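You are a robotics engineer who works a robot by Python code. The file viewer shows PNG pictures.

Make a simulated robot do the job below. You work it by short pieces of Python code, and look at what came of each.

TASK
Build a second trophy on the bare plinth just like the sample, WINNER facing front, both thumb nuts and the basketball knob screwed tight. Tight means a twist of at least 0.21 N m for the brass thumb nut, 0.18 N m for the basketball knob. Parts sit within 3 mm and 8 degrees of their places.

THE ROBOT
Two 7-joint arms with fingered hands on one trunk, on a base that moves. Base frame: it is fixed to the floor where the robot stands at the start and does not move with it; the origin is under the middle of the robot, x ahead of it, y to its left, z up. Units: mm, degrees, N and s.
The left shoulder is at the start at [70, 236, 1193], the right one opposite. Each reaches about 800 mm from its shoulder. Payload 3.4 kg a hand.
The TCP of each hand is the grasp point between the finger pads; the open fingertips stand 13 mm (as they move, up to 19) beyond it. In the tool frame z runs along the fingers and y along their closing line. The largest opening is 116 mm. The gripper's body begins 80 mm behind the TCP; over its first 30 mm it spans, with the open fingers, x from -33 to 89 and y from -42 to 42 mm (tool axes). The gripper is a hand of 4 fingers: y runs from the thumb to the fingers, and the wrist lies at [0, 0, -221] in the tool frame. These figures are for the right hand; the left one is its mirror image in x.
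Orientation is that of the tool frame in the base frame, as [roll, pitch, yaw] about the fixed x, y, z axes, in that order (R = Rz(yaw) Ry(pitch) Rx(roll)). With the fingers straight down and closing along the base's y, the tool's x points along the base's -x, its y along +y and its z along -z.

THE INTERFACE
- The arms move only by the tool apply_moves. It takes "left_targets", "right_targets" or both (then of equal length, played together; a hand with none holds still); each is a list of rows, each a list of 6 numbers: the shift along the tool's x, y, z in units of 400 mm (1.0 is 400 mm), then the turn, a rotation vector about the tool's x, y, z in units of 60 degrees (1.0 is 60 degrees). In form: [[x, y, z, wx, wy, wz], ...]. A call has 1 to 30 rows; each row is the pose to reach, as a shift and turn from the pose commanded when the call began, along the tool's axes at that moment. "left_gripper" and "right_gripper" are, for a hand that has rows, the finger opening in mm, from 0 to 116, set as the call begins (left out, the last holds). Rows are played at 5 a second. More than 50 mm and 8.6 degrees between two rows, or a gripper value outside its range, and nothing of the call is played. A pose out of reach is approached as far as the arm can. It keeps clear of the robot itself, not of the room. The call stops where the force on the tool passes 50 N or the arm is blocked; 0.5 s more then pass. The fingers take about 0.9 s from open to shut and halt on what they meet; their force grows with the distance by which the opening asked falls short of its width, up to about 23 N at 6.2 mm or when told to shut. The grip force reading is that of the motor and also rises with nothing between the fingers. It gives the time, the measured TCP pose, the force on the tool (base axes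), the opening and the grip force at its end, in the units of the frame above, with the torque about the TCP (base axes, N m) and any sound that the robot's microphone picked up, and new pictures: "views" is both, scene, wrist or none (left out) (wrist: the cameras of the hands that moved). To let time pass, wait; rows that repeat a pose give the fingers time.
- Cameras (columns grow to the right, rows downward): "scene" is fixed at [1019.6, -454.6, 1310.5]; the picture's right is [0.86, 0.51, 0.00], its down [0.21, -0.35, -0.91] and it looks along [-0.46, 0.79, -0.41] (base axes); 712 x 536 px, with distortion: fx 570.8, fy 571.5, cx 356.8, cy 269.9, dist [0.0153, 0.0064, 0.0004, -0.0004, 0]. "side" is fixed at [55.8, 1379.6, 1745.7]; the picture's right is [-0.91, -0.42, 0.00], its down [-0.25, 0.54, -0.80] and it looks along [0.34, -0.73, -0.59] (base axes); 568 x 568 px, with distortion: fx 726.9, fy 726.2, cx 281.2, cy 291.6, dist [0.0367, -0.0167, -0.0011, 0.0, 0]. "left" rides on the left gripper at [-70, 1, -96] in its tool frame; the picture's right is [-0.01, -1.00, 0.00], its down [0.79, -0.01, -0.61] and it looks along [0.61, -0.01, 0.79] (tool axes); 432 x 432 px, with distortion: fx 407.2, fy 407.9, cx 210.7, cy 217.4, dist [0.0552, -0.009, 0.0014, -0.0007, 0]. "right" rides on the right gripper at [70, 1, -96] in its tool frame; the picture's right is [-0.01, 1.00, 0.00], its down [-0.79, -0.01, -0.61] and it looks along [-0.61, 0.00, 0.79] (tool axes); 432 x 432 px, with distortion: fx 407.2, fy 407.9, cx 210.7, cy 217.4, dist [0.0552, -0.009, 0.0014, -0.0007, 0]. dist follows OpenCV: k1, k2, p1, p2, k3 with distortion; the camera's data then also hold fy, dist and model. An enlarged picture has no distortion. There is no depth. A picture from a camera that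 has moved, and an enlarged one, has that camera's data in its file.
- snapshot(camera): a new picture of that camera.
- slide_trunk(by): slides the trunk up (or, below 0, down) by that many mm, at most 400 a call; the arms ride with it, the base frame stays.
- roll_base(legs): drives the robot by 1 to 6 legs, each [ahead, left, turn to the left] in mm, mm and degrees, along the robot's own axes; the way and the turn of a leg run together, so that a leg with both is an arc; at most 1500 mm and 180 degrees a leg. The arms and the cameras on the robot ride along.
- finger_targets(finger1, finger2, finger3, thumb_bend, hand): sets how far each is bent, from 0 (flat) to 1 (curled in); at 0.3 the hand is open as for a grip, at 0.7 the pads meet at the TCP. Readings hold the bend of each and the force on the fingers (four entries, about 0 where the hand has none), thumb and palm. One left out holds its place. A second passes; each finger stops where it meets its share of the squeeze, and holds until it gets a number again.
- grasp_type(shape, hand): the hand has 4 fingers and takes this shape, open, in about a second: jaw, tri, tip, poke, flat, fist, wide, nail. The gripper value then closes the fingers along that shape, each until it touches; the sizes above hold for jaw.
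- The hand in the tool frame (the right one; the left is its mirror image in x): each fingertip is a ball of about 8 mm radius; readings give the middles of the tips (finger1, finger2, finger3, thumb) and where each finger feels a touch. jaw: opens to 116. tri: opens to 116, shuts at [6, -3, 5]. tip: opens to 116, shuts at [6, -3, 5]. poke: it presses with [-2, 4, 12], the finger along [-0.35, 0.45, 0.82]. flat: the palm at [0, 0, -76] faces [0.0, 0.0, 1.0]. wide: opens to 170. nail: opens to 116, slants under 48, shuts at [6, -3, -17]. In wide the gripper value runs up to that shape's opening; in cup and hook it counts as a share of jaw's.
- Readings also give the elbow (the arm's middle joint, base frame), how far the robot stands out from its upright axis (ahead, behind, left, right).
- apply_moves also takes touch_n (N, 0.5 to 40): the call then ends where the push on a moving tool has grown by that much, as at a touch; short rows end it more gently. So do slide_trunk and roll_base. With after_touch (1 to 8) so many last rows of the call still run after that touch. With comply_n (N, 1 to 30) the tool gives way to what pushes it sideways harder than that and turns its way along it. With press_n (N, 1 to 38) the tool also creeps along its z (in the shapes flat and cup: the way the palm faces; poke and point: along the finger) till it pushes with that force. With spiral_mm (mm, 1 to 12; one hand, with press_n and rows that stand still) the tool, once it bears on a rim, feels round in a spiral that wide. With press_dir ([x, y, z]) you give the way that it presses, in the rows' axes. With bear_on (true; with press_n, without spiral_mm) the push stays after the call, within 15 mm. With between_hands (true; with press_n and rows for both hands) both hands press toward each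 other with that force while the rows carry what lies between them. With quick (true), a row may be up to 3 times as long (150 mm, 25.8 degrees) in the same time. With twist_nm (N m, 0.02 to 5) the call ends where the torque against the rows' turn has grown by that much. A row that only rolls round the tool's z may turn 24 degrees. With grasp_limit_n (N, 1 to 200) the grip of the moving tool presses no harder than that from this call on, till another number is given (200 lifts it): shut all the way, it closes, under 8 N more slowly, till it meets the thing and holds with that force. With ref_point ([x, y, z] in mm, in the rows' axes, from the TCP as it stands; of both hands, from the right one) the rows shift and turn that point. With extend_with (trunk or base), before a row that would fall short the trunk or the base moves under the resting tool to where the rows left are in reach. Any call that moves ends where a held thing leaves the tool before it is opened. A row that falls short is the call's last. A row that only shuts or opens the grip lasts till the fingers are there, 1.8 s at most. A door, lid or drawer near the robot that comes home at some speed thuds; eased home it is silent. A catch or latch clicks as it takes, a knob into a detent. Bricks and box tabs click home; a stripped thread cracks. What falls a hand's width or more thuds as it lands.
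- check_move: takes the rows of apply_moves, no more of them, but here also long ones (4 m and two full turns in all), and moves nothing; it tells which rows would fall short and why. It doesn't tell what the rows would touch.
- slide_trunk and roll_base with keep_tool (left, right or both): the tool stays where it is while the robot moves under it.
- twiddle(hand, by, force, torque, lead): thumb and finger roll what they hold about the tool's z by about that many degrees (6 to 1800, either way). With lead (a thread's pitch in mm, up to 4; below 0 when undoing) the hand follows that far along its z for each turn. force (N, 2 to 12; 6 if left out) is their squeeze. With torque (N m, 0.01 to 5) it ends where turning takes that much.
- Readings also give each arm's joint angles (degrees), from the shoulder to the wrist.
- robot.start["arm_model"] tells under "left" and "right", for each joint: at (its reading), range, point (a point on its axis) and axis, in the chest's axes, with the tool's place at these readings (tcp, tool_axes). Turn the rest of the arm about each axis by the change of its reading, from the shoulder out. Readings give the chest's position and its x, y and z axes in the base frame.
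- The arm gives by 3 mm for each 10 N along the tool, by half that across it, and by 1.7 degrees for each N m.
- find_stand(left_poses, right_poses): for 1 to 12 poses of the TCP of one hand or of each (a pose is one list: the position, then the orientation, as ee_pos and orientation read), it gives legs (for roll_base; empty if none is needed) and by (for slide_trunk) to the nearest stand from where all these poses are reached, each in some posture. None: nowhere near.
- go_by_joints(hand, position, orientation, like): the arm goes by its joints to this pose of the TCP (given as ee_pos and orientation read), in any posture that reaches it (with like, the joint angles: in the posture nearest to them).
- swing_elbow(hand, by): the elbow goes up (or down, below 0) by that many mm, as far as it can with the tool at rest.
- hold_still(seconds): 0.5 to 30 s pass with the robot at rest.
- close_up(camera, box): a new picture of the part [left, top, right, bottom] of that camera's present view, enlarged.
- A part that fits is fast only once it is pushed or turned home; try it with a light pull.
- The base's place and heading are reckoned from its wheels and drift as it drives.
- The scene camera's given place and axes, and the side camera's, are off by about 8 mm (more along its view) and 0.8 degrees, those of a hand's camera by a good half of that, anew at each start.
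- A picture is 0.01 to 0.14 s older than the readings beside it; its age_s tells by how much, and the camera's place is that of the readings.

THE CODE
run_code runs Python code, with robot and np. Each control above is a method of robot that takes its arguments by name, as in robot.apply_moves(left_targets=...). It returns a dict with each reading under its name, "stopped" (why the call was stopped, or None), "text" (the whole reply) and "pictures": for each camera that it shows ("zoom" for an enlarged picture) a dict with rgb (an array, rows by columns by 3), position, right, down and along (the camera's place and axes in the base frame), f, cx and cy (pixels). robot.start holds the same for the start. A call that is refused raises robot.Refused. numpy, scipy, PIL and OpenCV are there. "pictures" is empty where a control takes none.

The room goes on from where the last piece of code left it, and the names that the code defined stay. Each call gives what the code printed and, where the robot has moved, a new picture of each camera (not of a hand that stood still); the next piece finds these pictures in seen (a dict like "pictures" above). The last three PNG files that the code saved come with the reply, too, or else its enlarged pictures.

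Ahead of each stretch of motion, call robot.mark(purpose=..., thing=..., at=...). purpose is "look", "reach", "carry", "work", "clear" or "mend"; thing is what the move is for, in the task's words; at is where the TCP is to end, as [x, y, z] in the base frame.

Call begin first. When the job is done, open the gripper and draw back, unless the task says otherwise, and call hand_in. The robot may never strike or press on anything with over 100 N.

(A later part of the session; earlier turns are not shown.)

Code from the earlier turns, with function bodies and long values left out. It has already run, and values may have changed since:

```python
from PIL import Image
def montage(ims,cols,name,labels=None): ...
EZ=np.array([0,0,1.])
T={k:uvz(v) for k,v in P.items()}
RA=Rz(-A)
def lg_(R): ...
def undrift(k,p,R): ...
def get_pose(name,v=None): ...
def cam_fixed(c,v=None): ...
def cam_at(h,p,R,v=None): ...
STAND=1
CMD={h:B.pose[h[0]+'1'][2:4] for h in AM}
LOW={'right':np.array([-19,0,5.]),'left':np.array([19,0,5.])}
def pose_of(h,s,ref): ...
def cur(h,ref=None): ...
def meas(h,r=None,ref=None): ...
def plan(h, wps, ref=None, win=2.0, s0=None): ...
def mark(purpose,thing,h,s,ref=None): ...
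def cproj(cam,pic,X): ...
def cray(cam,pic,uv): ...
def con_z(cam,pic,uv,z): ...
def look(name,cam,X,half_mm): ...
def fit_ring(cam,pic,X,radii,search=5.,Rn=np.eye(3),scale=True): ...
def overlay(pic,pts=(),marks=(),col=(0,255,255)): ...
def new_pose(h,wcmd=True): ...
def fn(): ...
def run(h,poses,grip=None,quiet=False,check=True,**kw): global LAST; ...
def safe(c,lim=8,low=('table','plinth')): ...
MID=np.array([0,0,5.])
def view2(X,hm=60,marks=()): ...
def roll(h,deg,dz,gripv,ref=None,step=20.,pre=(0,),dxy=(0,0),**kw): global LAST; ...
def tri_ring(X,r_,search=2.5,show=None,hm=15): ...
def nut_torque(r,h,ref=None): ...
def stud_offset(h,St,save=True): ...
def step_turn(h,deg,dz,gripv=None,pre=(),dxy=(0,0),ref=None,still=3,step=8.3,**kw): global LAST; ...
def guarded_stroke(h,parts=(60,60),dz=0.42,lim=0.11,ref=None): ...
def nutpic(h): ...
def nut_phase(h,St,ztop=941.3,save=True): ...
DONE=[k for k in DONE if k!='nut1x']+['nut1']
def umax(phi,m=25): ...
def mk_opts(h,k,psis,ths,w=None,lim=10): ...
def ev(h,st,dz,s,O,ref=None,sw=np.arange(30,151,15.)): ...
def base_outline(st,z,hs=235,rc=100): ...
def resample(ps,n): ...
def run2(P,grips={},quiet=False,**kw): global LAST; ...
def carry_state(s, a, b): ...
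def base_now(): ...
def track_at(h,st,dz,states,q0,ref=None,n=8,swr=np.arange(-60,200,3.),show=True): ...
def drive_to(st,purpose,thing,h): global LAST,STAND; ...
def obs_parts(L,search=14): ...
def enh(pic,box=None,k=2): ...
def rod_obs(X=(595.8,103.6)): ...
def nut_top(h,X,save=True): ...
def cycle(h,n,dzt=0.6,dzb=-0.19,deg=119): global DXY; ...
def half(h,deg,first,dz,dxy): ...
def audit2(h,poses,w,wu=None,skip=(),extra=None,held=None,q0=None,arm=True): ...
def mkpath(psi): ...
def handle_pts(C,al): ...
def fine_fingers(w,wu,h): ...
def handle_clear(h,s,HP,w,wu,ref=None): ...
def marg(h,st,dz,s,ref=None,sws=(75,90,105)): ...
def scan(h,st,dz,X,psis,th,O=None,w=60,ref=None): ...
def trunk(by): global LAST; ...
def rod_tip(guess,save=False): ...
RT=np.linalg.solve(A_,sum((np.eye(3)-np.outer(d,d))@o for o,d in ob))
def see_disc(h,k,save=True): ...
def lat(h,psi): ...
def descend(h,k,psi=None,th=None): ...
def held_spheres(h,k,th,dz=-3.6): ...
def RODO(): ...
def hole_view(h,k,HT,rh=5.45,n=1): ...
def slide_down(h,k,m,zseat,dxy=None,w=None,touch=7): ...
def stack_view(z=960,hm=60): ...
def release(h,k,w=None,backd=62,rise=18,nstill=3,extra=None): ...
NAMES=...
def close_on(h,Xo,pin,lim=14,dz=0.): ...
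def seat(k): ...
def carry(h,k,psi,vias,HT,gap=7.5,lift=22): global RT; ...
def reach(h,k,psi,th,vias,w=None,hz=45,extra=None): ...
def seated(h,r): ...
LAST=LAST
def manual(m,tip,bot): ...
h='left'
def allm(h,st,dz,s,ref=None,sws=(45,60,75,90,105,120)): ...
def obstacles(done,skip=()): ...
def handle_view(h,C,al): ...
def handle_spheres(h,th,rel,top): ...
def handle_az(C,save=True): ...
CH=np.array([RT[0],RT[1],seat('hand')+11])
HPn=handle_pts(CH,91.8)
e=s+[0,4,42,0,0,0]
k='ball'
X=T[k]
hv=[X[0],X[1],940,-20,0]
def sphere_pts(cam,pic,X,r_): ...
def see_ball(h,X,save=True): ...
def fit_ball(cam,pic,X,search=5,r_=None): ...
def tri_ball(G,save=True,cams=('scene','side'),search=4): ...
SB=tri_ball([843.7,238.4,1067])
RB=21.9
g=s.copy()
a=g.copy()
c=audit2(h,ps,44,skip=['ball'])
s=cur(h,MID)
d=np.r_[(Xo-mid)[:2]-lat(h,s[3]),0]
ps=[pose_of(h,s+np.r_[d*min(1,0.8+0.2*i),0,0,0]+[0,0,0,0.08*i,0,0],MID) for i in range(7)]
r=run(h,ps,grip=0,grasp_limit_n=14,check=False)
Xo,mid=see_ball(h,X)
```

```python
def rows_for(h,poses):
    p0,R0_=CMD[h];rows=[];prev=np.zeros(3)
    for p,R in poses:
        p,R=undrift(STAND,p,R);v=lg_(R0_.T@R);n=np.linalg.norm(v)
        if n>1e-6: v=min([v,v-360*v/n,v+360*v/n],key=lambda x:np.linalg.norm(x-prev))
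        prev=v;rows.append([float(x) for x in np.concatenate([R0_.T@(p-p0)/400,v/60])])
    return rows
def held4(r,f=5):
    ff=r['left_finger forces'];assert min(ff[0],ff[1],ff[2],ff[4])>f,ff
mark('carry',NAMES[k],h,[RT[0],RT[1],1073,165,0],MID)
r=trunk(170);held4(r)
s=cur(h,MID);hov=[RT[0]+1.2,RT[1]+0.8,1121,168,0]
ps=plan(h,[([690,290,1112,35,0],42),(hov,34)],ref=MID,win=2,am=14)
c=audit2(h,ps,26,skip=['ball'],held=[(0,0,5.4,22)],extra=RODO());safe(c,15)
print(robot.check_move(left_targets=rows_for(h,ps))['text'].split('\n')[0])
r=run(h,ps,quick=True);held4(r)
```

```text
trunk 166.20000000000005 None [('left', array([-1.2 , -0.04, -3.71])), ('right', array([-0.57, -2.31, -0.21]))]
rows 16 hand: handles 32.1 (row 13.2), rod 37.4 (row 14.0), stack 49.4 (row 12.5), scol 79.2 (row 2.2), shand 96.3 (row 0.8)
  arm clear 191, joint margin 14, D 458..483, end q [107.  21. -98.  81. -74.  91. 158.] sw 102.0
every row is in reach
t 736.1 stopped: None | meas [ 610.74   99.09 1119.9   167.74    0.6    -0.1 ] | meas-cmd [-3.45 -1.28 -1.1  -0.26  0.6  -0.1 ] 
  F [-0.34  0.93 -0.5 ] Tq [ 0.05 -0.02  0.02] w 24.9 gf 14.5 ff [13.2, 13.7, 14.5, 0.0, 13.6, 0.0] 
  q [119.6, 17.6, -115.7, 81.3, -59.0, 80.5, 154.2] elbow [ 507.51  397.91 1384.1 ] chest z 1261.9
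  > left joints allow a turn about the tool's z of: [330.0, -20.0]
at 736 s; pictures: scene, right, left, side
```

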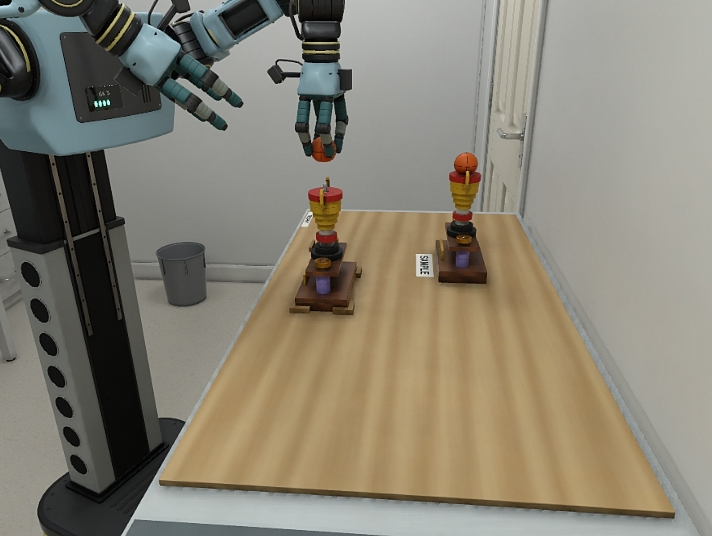

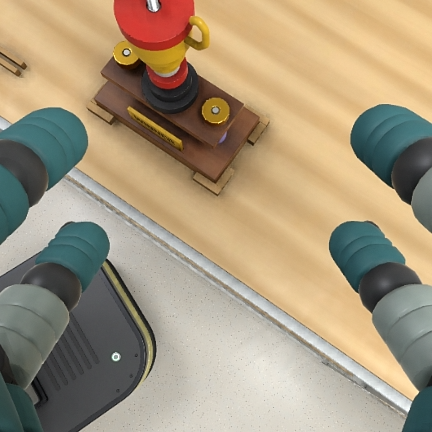

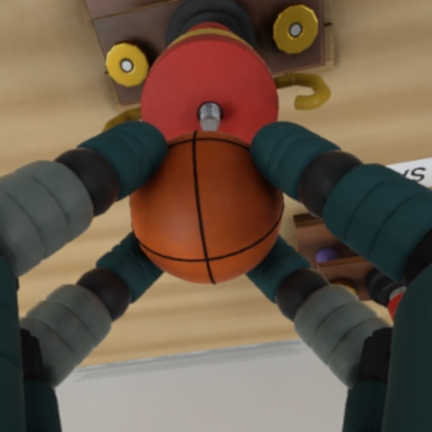

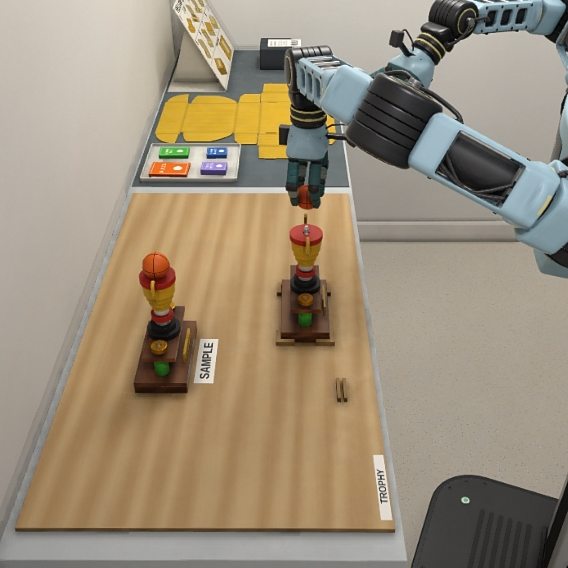

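```python
nm,pic=new_pose(h);pt,Rt=get_pose(nm);cam=cam_at(h,pt,Rt);mid=pt+Rt@MID;G=mid+np.r_[2.5*lat(h,168),-0.4]
z=look(h,cam,G,28);f=fit_ball(cam,z,G);Bh=con_z(cam,z,f['uv'],G[2]);im0=overlay(z,f['pts'],[f['uv'],cproj(cam,z,Bh+[0,0,RB])])
z2=look(h,cam,RT,12);ft=fit_ring(cam,z2,RT,[2.95],5,scale=False);Th=con_z(cam,z2,ft['uv'],RT[2])
print('hand cam: ball',Bh,round(f['r'],2),'tip',Th,ft['ok'],'tip-ball',Th-Bh,'mid',mid)
montage([im0,overlay(z2,ft['pts'][::2])],2,fn())
Bf=tri_ball(Bh,search=3.5);Rf=rod_tip(RT.copy());print('\nfixed: ball',Bf,'rod',Rf[:2],'tip-ball',Rf[0]-Bf)
```

```text
hand cam: ball [ 592.69  101.21 1120.04] 21.96 tip [ 593.34  102.16 1060.94] [0.69] tip-ball [  0.65   0.95 -59.1 ] mid [ 592.62  102.69 1120.44]
scene 21.84 [0.44]; side 22.02 [0.58]; 
fixed: ball [ 593.47  102.81 1119.93] rod (array([ 594.49,  103.4 , 1060.94]), array([1.])) tip-ball [  1.02   0.58 -58.99]
at 736 s; pictures: p134.png, p135.png
```

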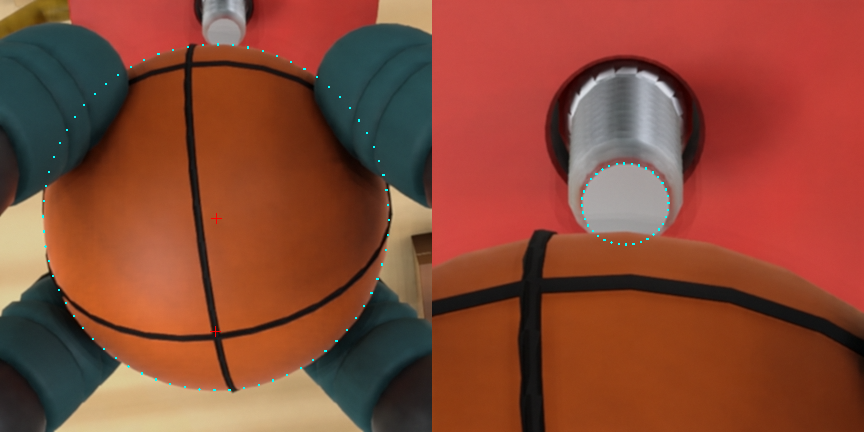

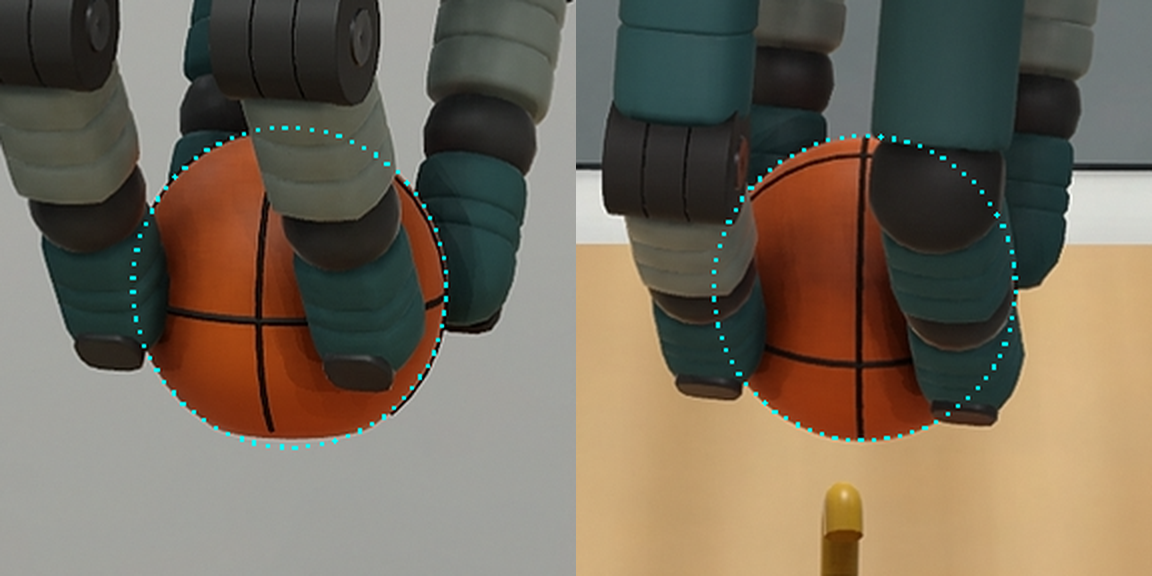

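```python
s=cur(h,MID);g=s+[0.9,0.8,-36.3,0,0,0];a=s+[0.9,0.8,-15,0,0,0]
r=run(h,plan(h,[(a,12),(g,8)],ref=MID,win=1.2),quiet=True);held4(r)
Bf=tri_ball([594.5,103.4,1083.6],search=3);print('\nball',Bf,'tip-ball',RT-Bf,'meas mid',meas(h,ref=MID)[:3],'cmd',cur(h,MID)[:3])
```

```text
scene 21.93 [0.5]; side 22.03 [0.53]; 
ball [ 593.72  103.83 1083.38] tip-ball [  0.68  -0.32 -22.43] meas mid [ 593.85  104.33 1083.5 ] cmd [ 596.51  105.11 1084.7 ]
at 738 s; pictures: scene, left, side, p136.png
```

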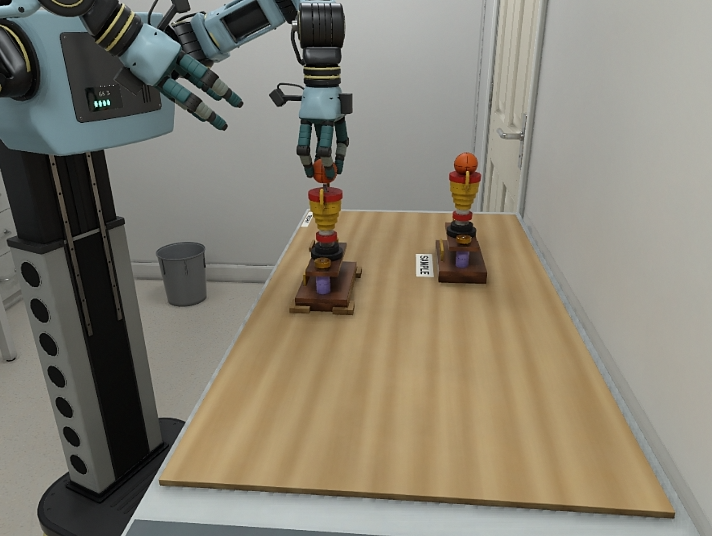

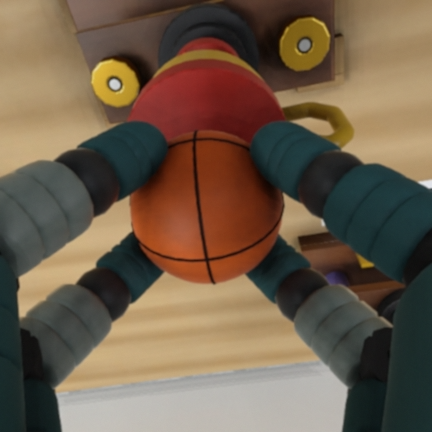

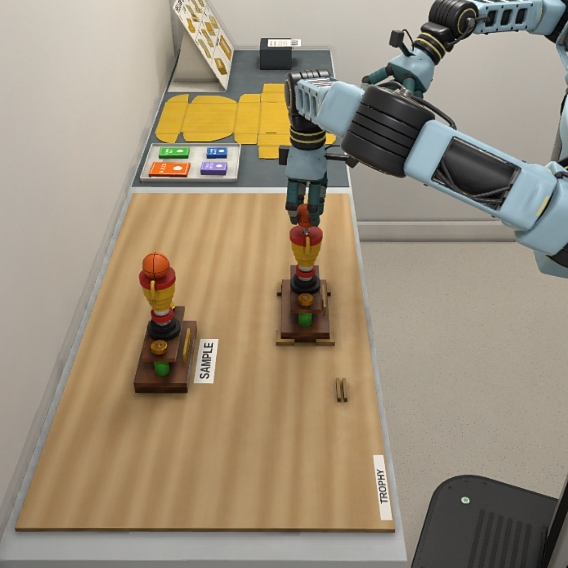

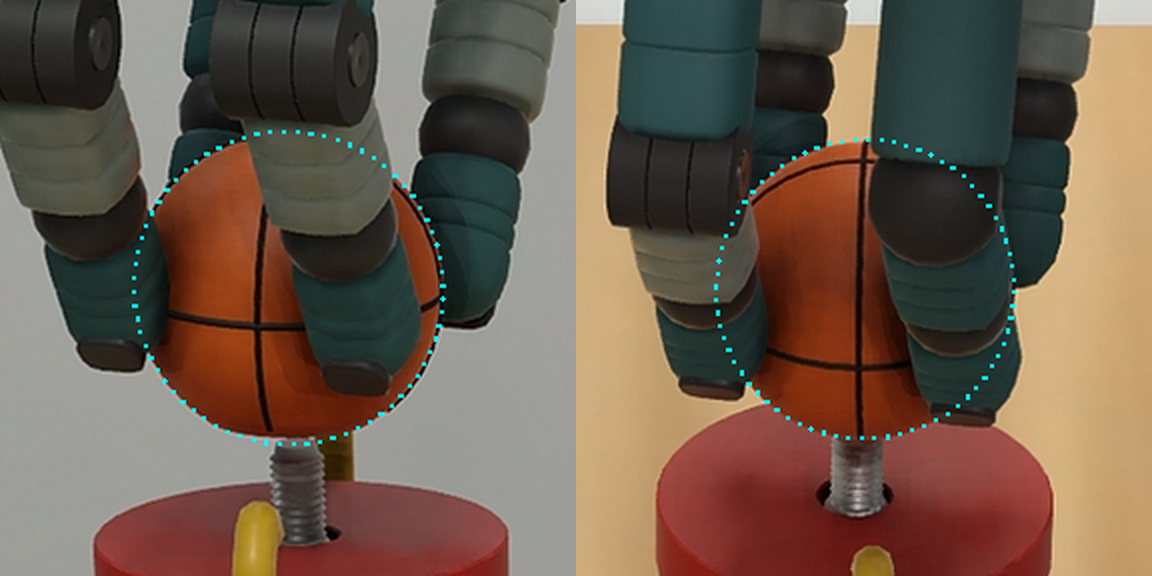

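```python
s=cur(h,MID);a=s+[0.8,-0.2,-1.5,0,0,0];g=s+[0.8,-0.2,-14.5,0,0,0]
r=run(h,plan(h,[(a,1.5),(g,2.5)],ref=MID,win=0.5),touch_n=4);held4(r)
zb=1083.4+meas(h,ref=MID)[2]-1083.5
Bf=tri_ball([594.5,103.4,zb],search=3);print('\nball',Bf,'tip-ball',RT-Bf,'meas mid',meas(h,ref=MID)[:3],'cmd',cur(h,MID)[:3])
```

```text
t 739.9 stopped: stopped in row 7 (left hand): the force on the tool changed by as much as was asked; the commanded pose now lies on the row's line, as far along as the tool got | meas [ 612.94  100.13 1072.43  167.64    0.2    -0.1 ] | meas-cmd [-2.96 -0.83 -3.13 -0.36  0.2  -0.1 ] 
  F [-0.99 -1.42  1.4 ] Tq [ 0.02 -0.08  0.02] w 25.2 gf 13.7 ff [15.1, 15.8, 16.4, 0.0, 13.8, 0.0] 
  q [115.6, 17.7, -118.2, 83.5, -62.4, 75.0, 155.5] elbow [ 513.5   393.47 1366.2 ] chest z 1262.3
  > left joints allow a turn about the tool's z of: [330.0, -20.0]
  > stopped in row 7 (left hand): the force on the tool changed by as much as was asked; the commanded pose now lies on the row's line, as far along as the tool got
scene 21.92 [0.51]; side 22.02 [0.56]; 
ball [ 594.66  103.73 1071.71] tip-ball [ -0.25  -0.22 -10.76] meas mid [ 594.38  104.2  1072.5 ] cmd [ 597.31  104.91 1075.56]
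at 740 s; pictures: scene, left, side, p137.png
```

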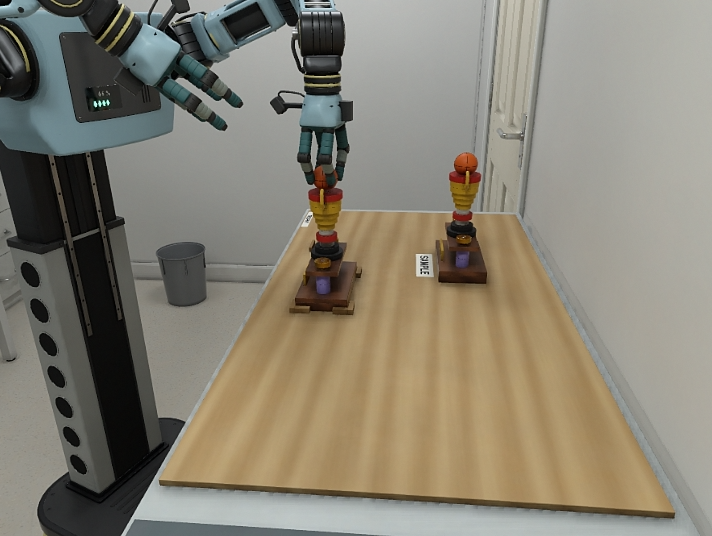

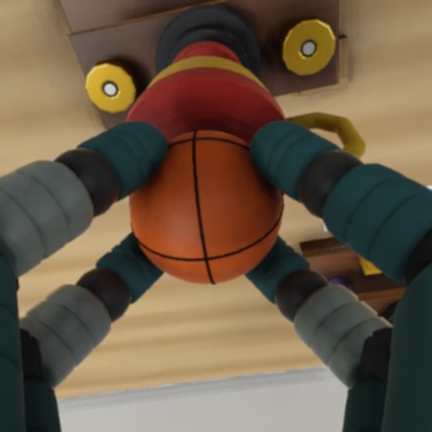

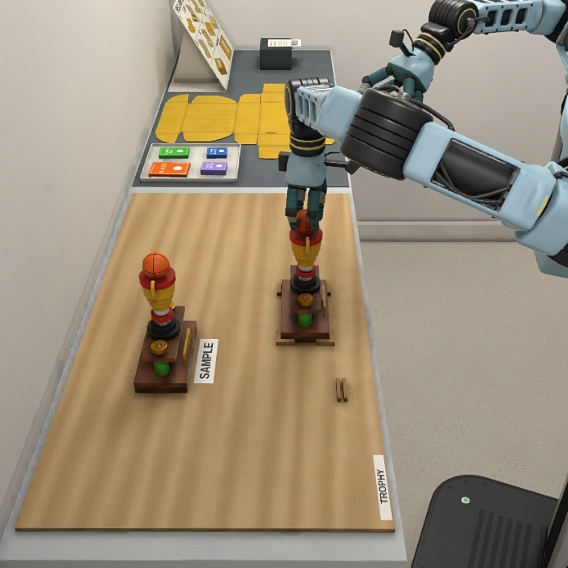

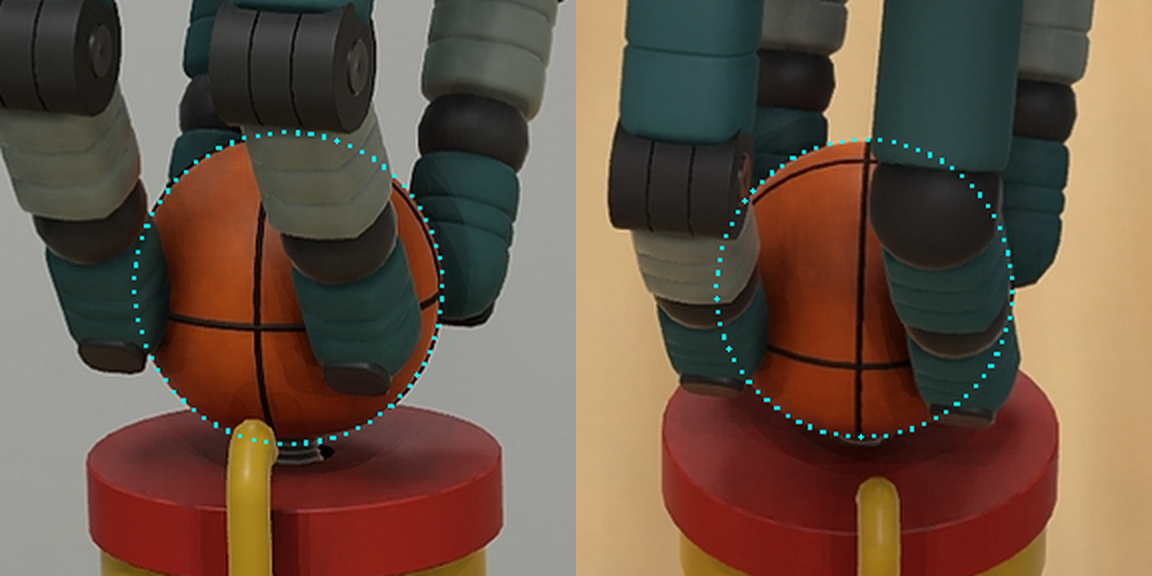

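```python
import inspect
print(HPn.min(0),HPn.max(0),CH,RT)
for w in (21,25,30,34,38):
    out=[]
    for z in (1069,1070,1071,1072,1073,1074,1076,1078,1080):
        out.append(min(handle_clear(h,np.array([594.4,103.6,z,ps_,cur(h,MID)[4],cur(h,MID)[5]]),HPn,w,w,MID) for ps_ in range(0,180,4)))
    print(w,np.round(out,1))
print(cur(h,MID),meas(h,ref=MID))
```

```text
[ 593.04   57.02 1031.6 ] [ 595.96  149.98 1062.1 ] [ 594.5  103.5 1036.9] [ 594.41  103.51 1060.94]
21 [ 2.7  3.4  4.2  4.9  5.7  6.6  8.2 10.  11.7]
25 [ 1.7  2.5  3.3  4.1  4.9  5.8  7.5  9.2 11. ]
30 [ 0.6  1.4  2.3  3.1  4.   4.9  6.6  8.3 10. ]
34 [-0.3  0.6  1.5  2.3  3.2  4.   5.8  7.5  9.2]
38 [-1.1 -0.2  0.6  1.5  2.4  3.2  4.9  6.7  8.6]
[ 597.31  104.91 1075.56  168.     -0.      0.  ] [ 594.38  104.2  1072.5   167.64    0.2    -0.1 ]
at 740 s; pictures: none, as the robot has not moved
```

```python
BR=np.array([0,0.4,5.])
s=meas(h,ref=MID);s[2]-=5
mark('work','basketball knob',h,s,MID)
r=roll(h,168,0.85,None,ref=BR,step=17,pre=(),dxy=(-0.2,-0.3),quick=True,twist_nm=0.12)
print('torque',nut_torque(r,h,BR),meas(h,ref=MID),r['left_fingertips'])
print(tri_ball([594.5,103.4,1071.2]))
handle_az(CH)
```

```text
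t 742.8 roll 168 F [-1.72 -2.29  1.4 ] Tq [-0.04 -0.    0.04] ff [13.4, 15.2, 17.1, 0.0, 14.9] m-c [-2.89 -0.1  -3.01 -0.16] 
torque 0.03931074932559846 [ 594.14  103.72 1071.7    -0.16   -0.5    -0.1 ] [[-18.8, 18.1, 4.2], [18.9, 19.2, 3.6], [19.2, -18.3, 5.0], [-19.6, -18.6, 3.4]]
scene 21.81 [0.32]; side 21.92 [0.44]; [ 594.63  103.79 1071.13]
at 743 s; pictures: scene, left, side, p138.png, p139.png
```

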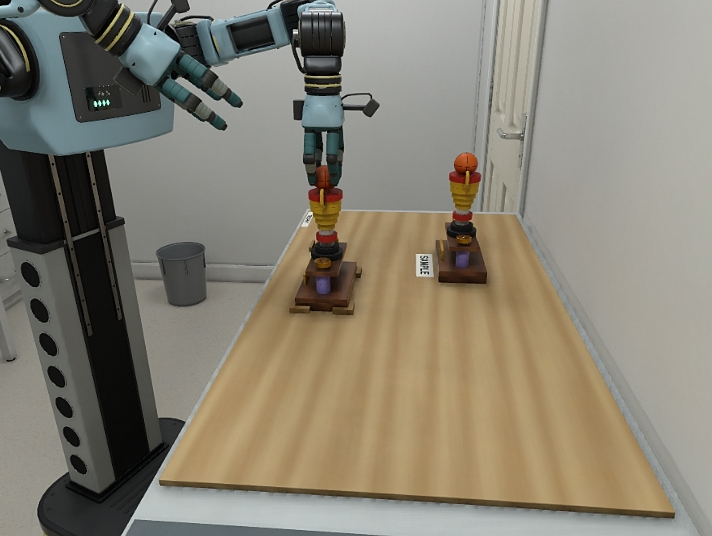

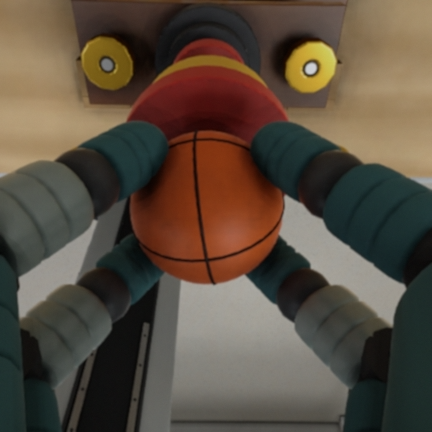

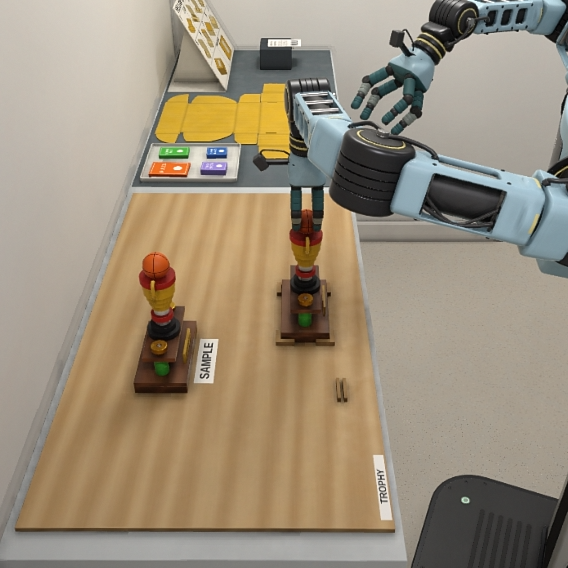

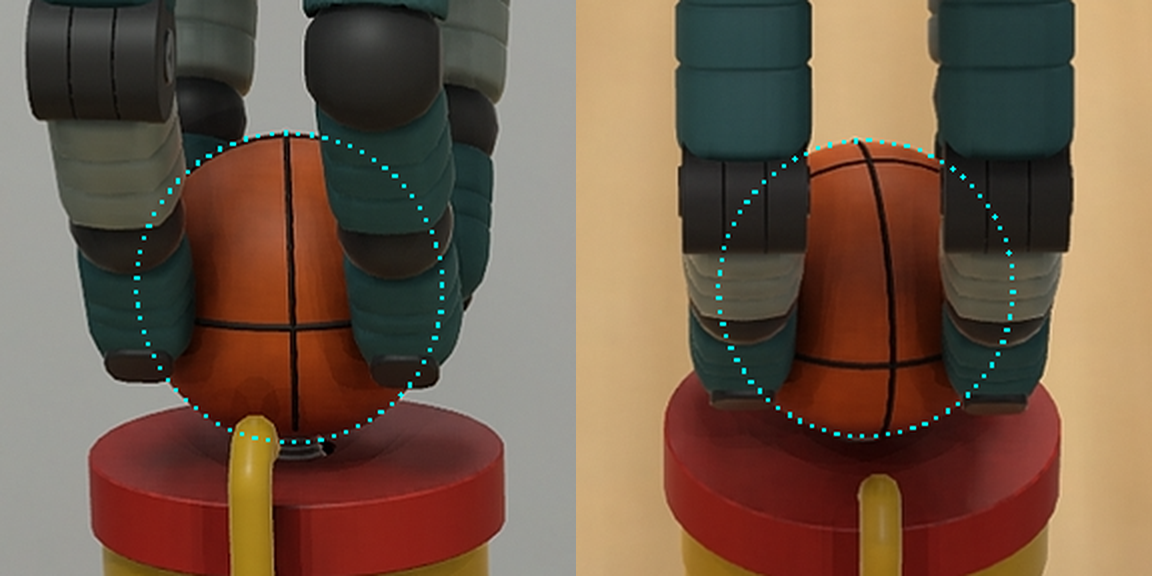

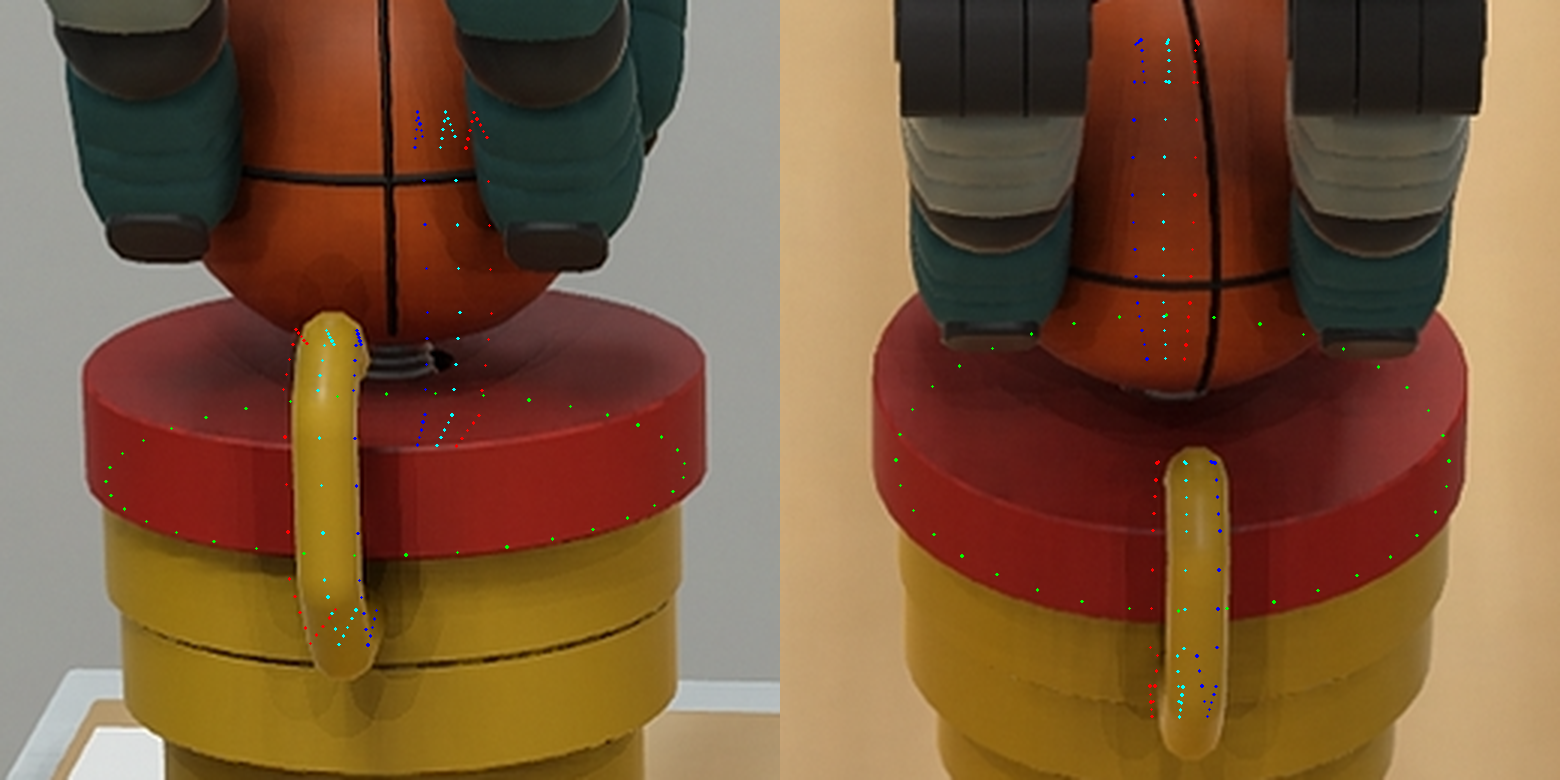

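```python
r=roll(h,152,0.55,None,ref=BR,step=17,pre=(),dxy=(-0.35,-0.45),quick=True,twist_nm=0.12)
print('torque',nut_torque(r,h,BR),meas(h,ref=MID),r['left_fingertips'],r['left_joint angles'])
print([l for l in r['text'].split('\n') if 'allow' in l])
print(tri_ball([594.5,103.4,1070.6]))
handle_az(CH)
```

```text
t 745.4 roll 152 F [1.3  1.38 1.2 ] Tq [ 0.06 -0.05  0.  ] ff [13.8, 15.8, 17.2, 0.0, 14.5] m-c [-4.05  0.2  -3.16 -0.46] 
torque -0.0007190303458130323 [ 592.44  104.33 1071.   -152.46    0.2    -0.3 ] [[-18.8, 18.1, 4.2], [18.9, 19.2, 3.6], [19.2, -18.3, 5.0], [-19.6, -18.6, 3.4]] [98.9, 22.4, -95.4, 83.5, -81.4, 89.1, -159.9]
["left joints allow a turn about the tool's z of: [10.0, -340.0]"]
scene 21.89 [0.6]; side 21.83 [0.56]; [ 594.44  103.88 1070.68]
at 745 s; pictures: scene, left, side, p140.png, p141.png
```

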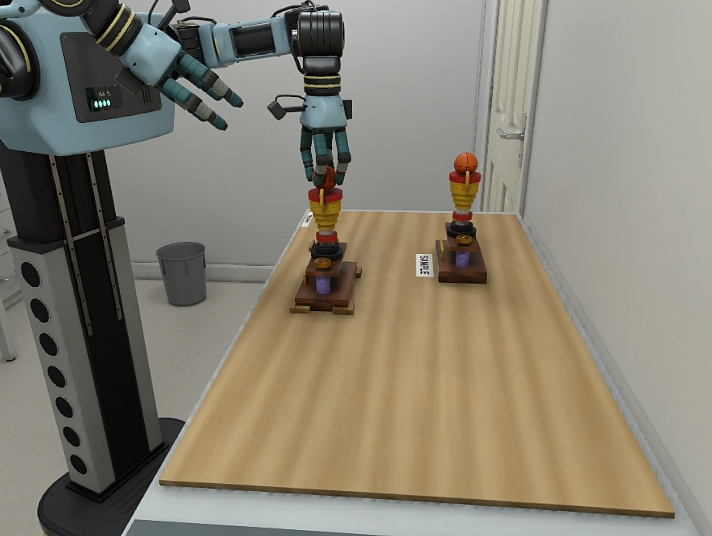

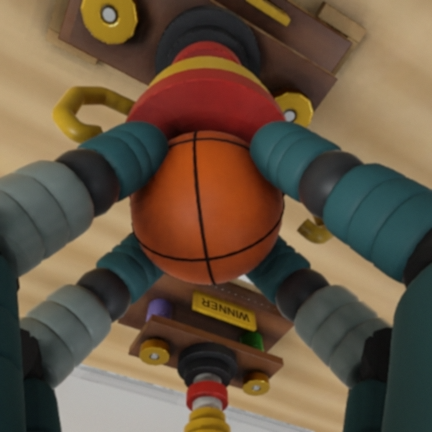

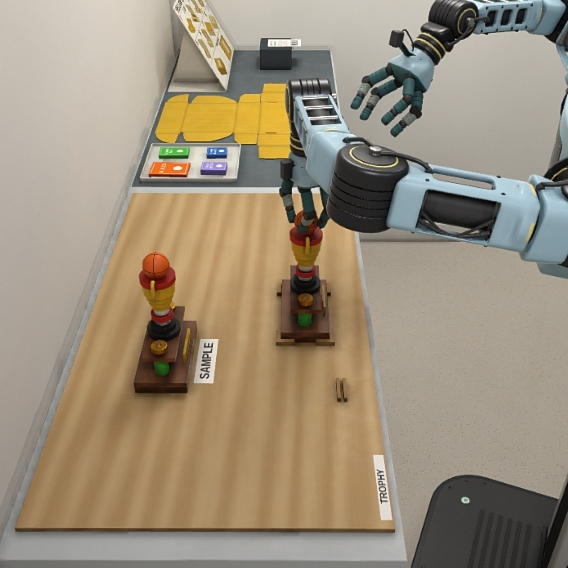

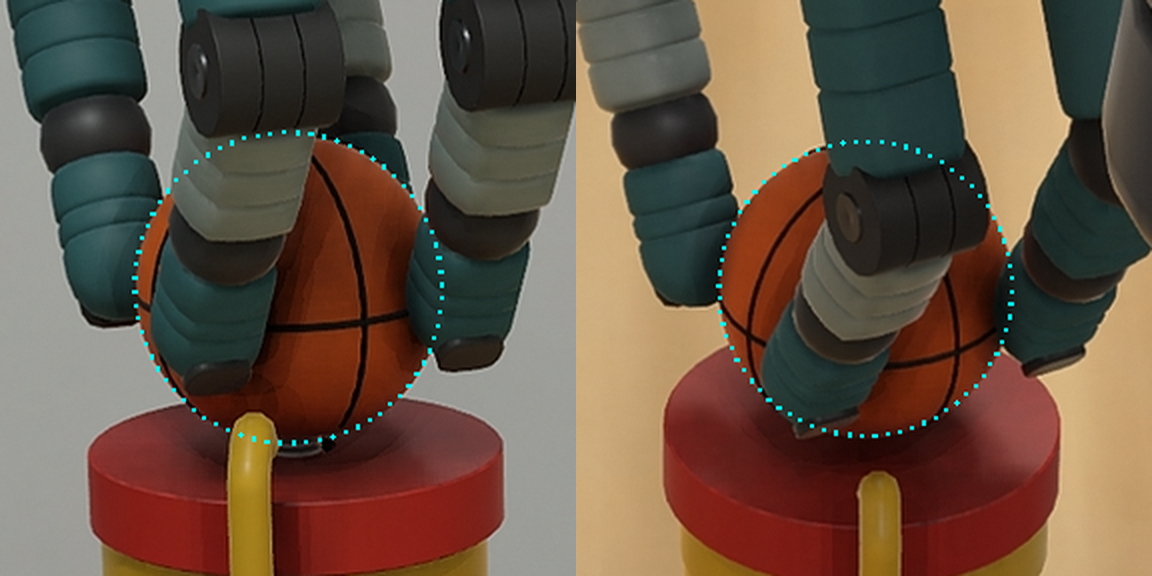

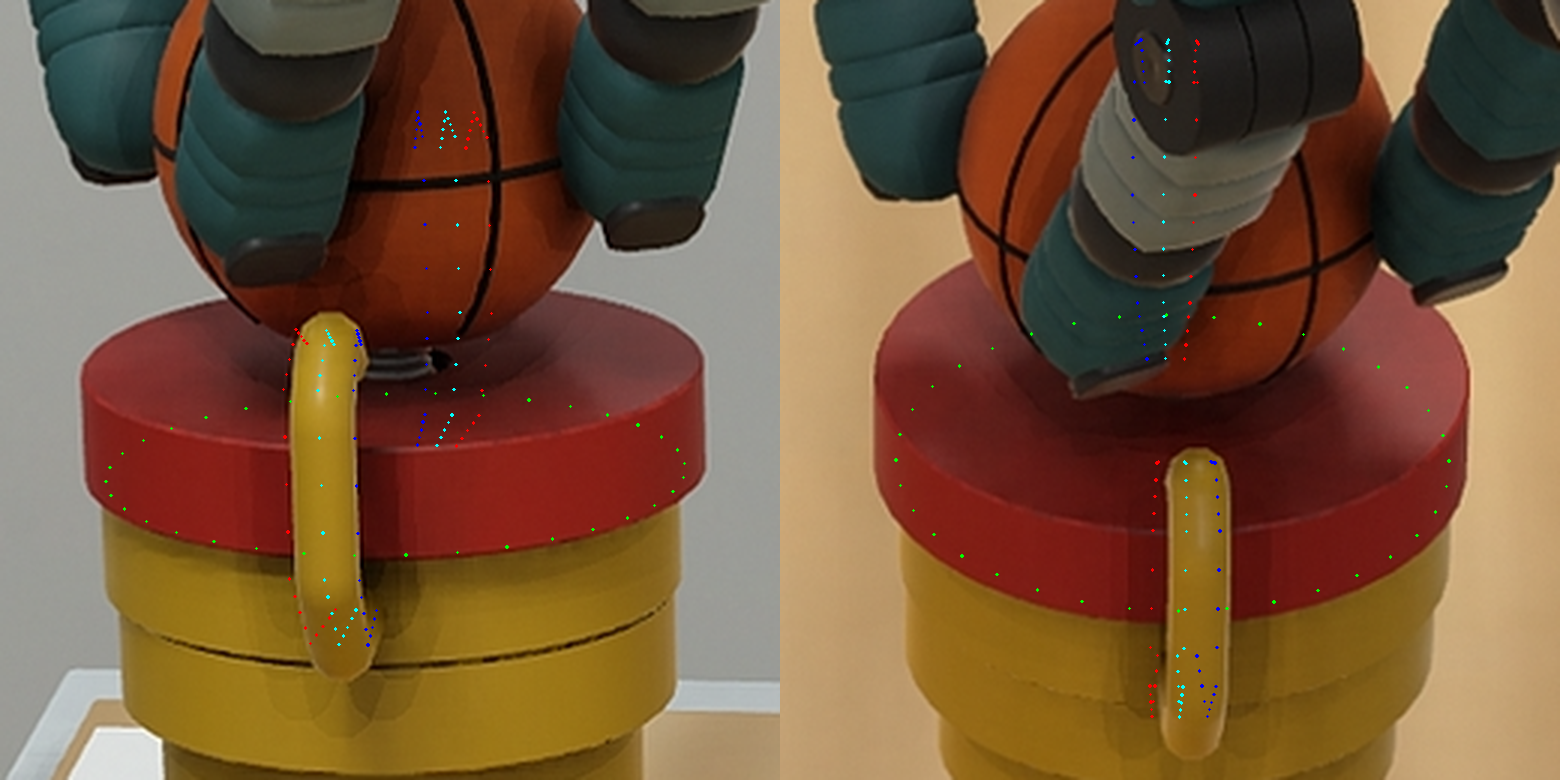

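```python
def bback(h,psi_to,z_hi,z_to,w=31,dxy=(0,0),step=23.,dry=False):
    s=cur(h,BR);tot=psi_to-s[3];n=int(np.ceil((tot-14-14)/step))
    an=[3,14]+list(14+(tot-28)*np.arange(1,n+1)/n)+[tot-4,tot]
    zs=[s[2]+0.65*(z_hi-s[2]),z_hi]+[z_hi]*n+[z_to+0.35*(z_hi-z_to),z_to]
    ps=[]
    for a_,z in zip(an,zs):
        x=s.copy();x[3]+=a_;x[2]=z;x[:2]+=np.array(dxy)*a_/tot;ps.append(pose_of(h,x,BR))
    rows=rows_for(h,ps);c=robot.check_move(**{h+'_targets':rows})
    if dry: print(np.round(np.array(rows)*[400,400,400,60,60,60],1),c['text']);return
    assert c['text'].startswith('every row is in reach'),c['text']
    r=run(h,ps,grip=w,quiet=True,check=False,quick=True)
    print('t %.1f back F'%r['time_s'],RA@np.array(r[h+'_wrist_force']),'tq %.3f'%nut_torque(r,h,BR),'ff',r[h+'_finger forces'][:5],'meas',meas(h,r,MID)[:4],r[h+'_width'],r[h+'_joint angles'][-1],r['stopped'])
    return r
print(cur(h,BR))
bback(h,168,1079.5,1076.8,dxy=(0.2,0.25),dry=True)
```

```text
[ 596.67  103.77 1074.16 -152.     -0.      0.  ]
[[  -0.    -0.    -3.5    0.     0.    -3. ]
 [  -0.1    0.    -5.3    0.     0.   -14. ]
 [  -0.2    0.1   -5.3    0.     0.   -36.5]
 [  -0.3    0.2   -5.3    0.     0.   -58.9]
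 [  -0.3    0.3   -5.3    0.     0.   -81.4]
 [  -0.3    0.5   -5.3   -0.    -0.  -103.8]
 [  -0.2    0.6   -5.3   -0.    -0.  -126.3]
 [  -0.1    0.7   -5.3   -0.    -0.  -148.8]
 [   0.1    0.7   -5.3   -0.    -0.  -171.2]
 [   0.3    0.7   -5.3    0.     0.  -193.7]
 [   0.4    0.6   -5.3    0.     0.  -216.2]
 [   0.6    0.5   -5.3    0.     0.  -238.6]
 [   0.6    0.4   -5.3    0.     0.  -261.1]
 [   0.6    0.2   -5.3    0.     0.  -283.5]
 [   0.6    0.    -5.3    0.     0.  -306. ]
 [   0.6   -0.    -3.6    0.     0.  -316. ]
 [   0.6   -0.    -2.6    0.     0.  -320. ]] every row is in reach
left fingertips at the last pose, as now bent (base frame): [[485.0, 331.0, 1074.0], [523.0, 338.0, 1074.0], [514.0, 375.0, 1074.0], [477.0, 368.0, 1074.0]]
at 745 s; pictures: scene, side
```

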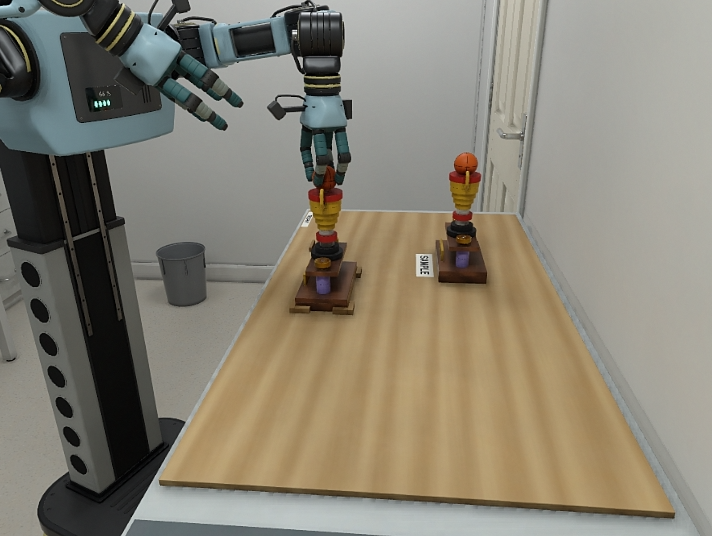

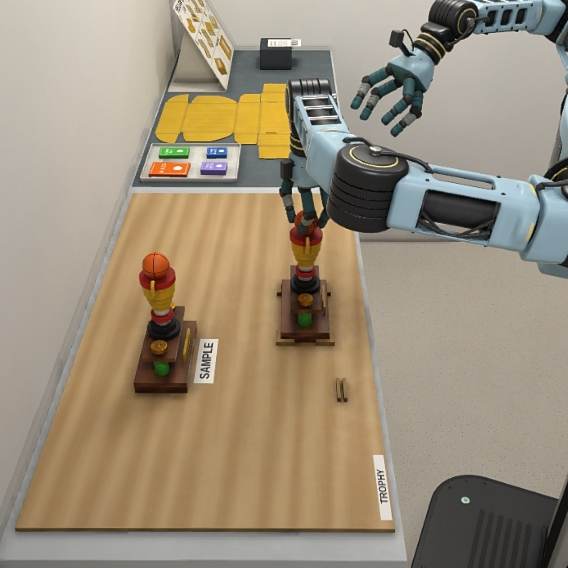

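```python
r=bback(h,168,1079.5,1076.8,w=32,dxy=(0.2,0.25))
print(r['left_fingertips'])
print(tri_ball([594.5,103.4,1070.6]))
```

```text
t 749.4 back F [ 0.15 -0.4  -0.5 ] tq -0.040 ff [0.1, 0.0, 0.0, 0.0, 0.1] meas [ 595.19  104.58 1071.9   167.54] 31.9 155.5 None
[[-19.1, 23.4, 4.3], [19.3, 23.9, 4.8], [19.0, -24.7, 3.3], [-17.2, -23.8, 4.8]]
scene 21.85 [0.64]; side 21.93 [0.53]; [ 594.42  103.85 1070.67]
at 749 s; pictures: scene, left, side, p142.png
```

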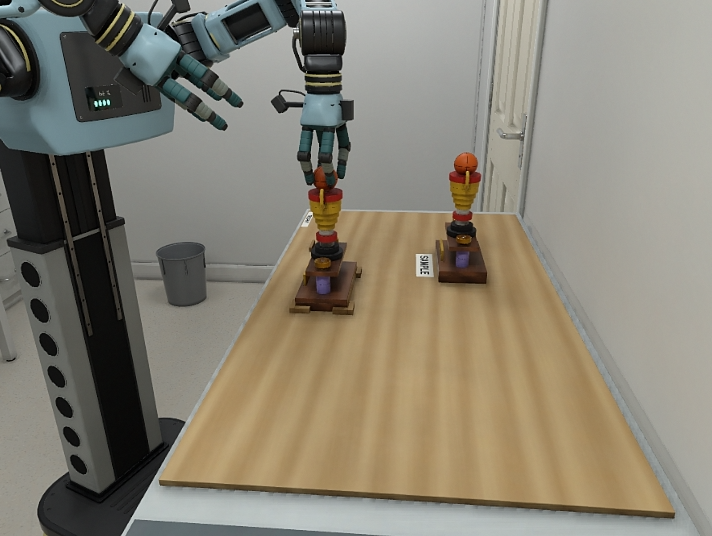

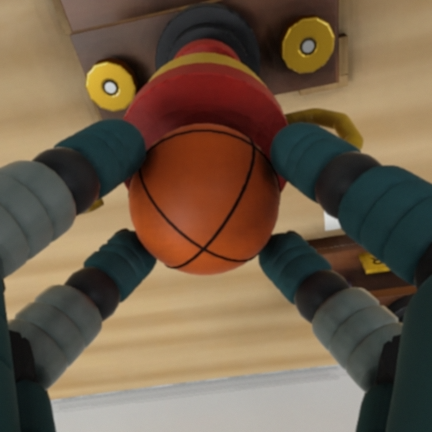

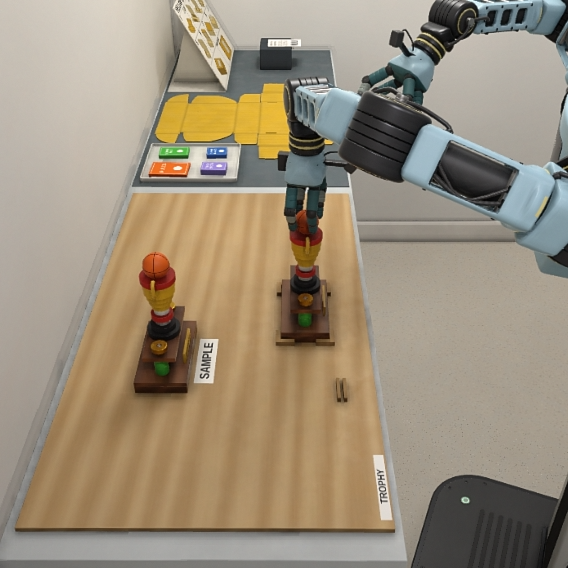

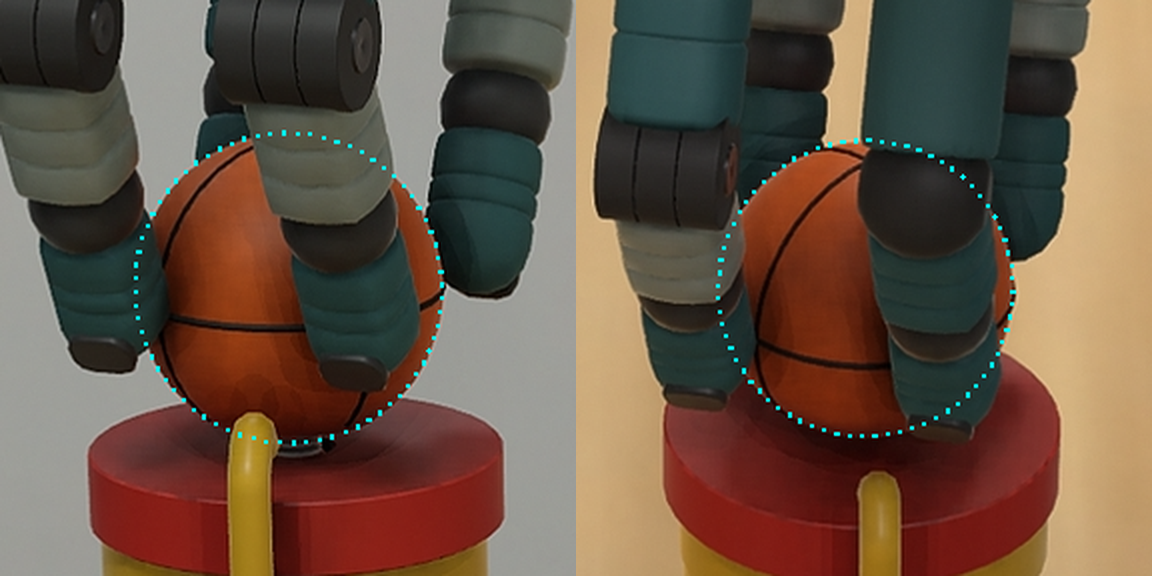

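```python
Xo,mid=see_ball(h,np.array([594.42,103.85,1070.67]))
r=robot.hold_still(seconds=0.5) if False else LAST
print(cur(h,MID),meas(h,ref=MID))
```

```text
ball [ 593.74  102.83 1070.67] r 21.77 [0.74] mid [ 595.83  104.56 1072.06] ball-mid [-2.09 -1.74 -1.39]
[ 596.96  104.41 1076.8   168.     -0.      0.  ] [ 595.19  104.58 1071.9   167.54    0.5     0.  ]
at 749 s; pictures: p143.png
```

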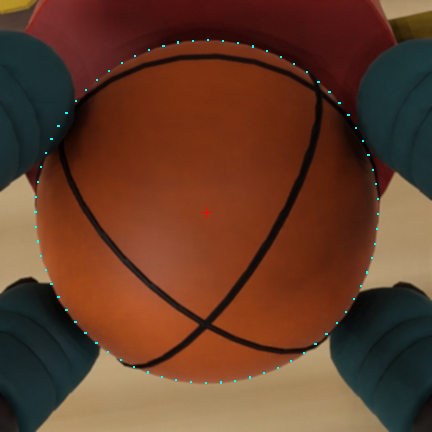

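```python
def bturn(h,psi_to,d0=(0,0,0),d1=(0,0),tw=0.12,step=19.,npre=3,grip=0,pitch=1.25,dry=False,**kw):
    s=cur(h,BR);tot=s[3]-psi_to;n=int(np.ceil((tot-2-9-8)/step))
    an=[0.5*(i+1) for i in range(npre)]+[11]+list(11+(tot-19)*np.arange(1,n+1)/n)+[tot]
    ps=[]
    for a_ in an:
        x=s.copy();x[3]-=a_;x[:3]+=np.array(d0);x[2]-=pitch*a_/360;x[:2]+=np.array(d1)*a_/tot;ps.append(pose_of(h,x,BR))
    rows=rows_for(h,ps);c=robot.check_move(**{h+'_targets':rows})
    if dry: print(np.round(np.array(rows)*[400,400,400,60,60,60],1),c['text']);return
    assert c['text'].startswith('every row is in reach'),c['text']
    r=run(h,ps,grip=grip,quiet=True,check=False,quick=True,twist_nm=tw,**kw)
    print('t %.1f turn F'%r['time_s'],RA@np.array(r[h+'_wrist_force']),'tq %.3f'%nut_torque(r,h,BR),'ff',r[h+'_finger forces'][:5],'meas',meas(h,r,MID)[:4],r[h+'_width'],r[h+'_joint angles'][-1],r['stopped'])
    known=('time_s','left_','right_','trunk travel','robot x','stands out','chest ','right joints','left joints','stopped in')
    for l in r['text'].split('\n'):
        if not l.startswith(known): print('  >',l)
    return r
r=bturn(h,-152,d0=(-1.1,-1.0,1.0),d1=(0.3,0.3))
print(r['left_fingertips'],r['left_touch'])
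print(tri_ball([594.5,103.6,1069.6]))
handle_az(CH)
```

```text
t 754.1 turn F [ 2.84 -0.77  2.  ] tq -0.011 ff [12.9, 16.3, 13.7, 0.0, 14.0] meas [ 593.25  103.49 1073.6  -152.36] 22.3 -159.9 None
[[-18.8, 18.7, 4.5], [18.9, 17.9, 4.4], [18.9, -17.6, 3.8], [-19.3, -18.2, 4.2]] [[-16.9, 15.5, 6.7], [16.0, 14.1, 6.2], [16.4, -14.3, 4.6], [-16.8, -14.3, 5.4]]
scene 21.97 [0.62]; side 21.76 [0.68]; [ 594.03  103.55 1069.53]
at 754 s; pictures: scene, left, side, p144.png, p145.png
```

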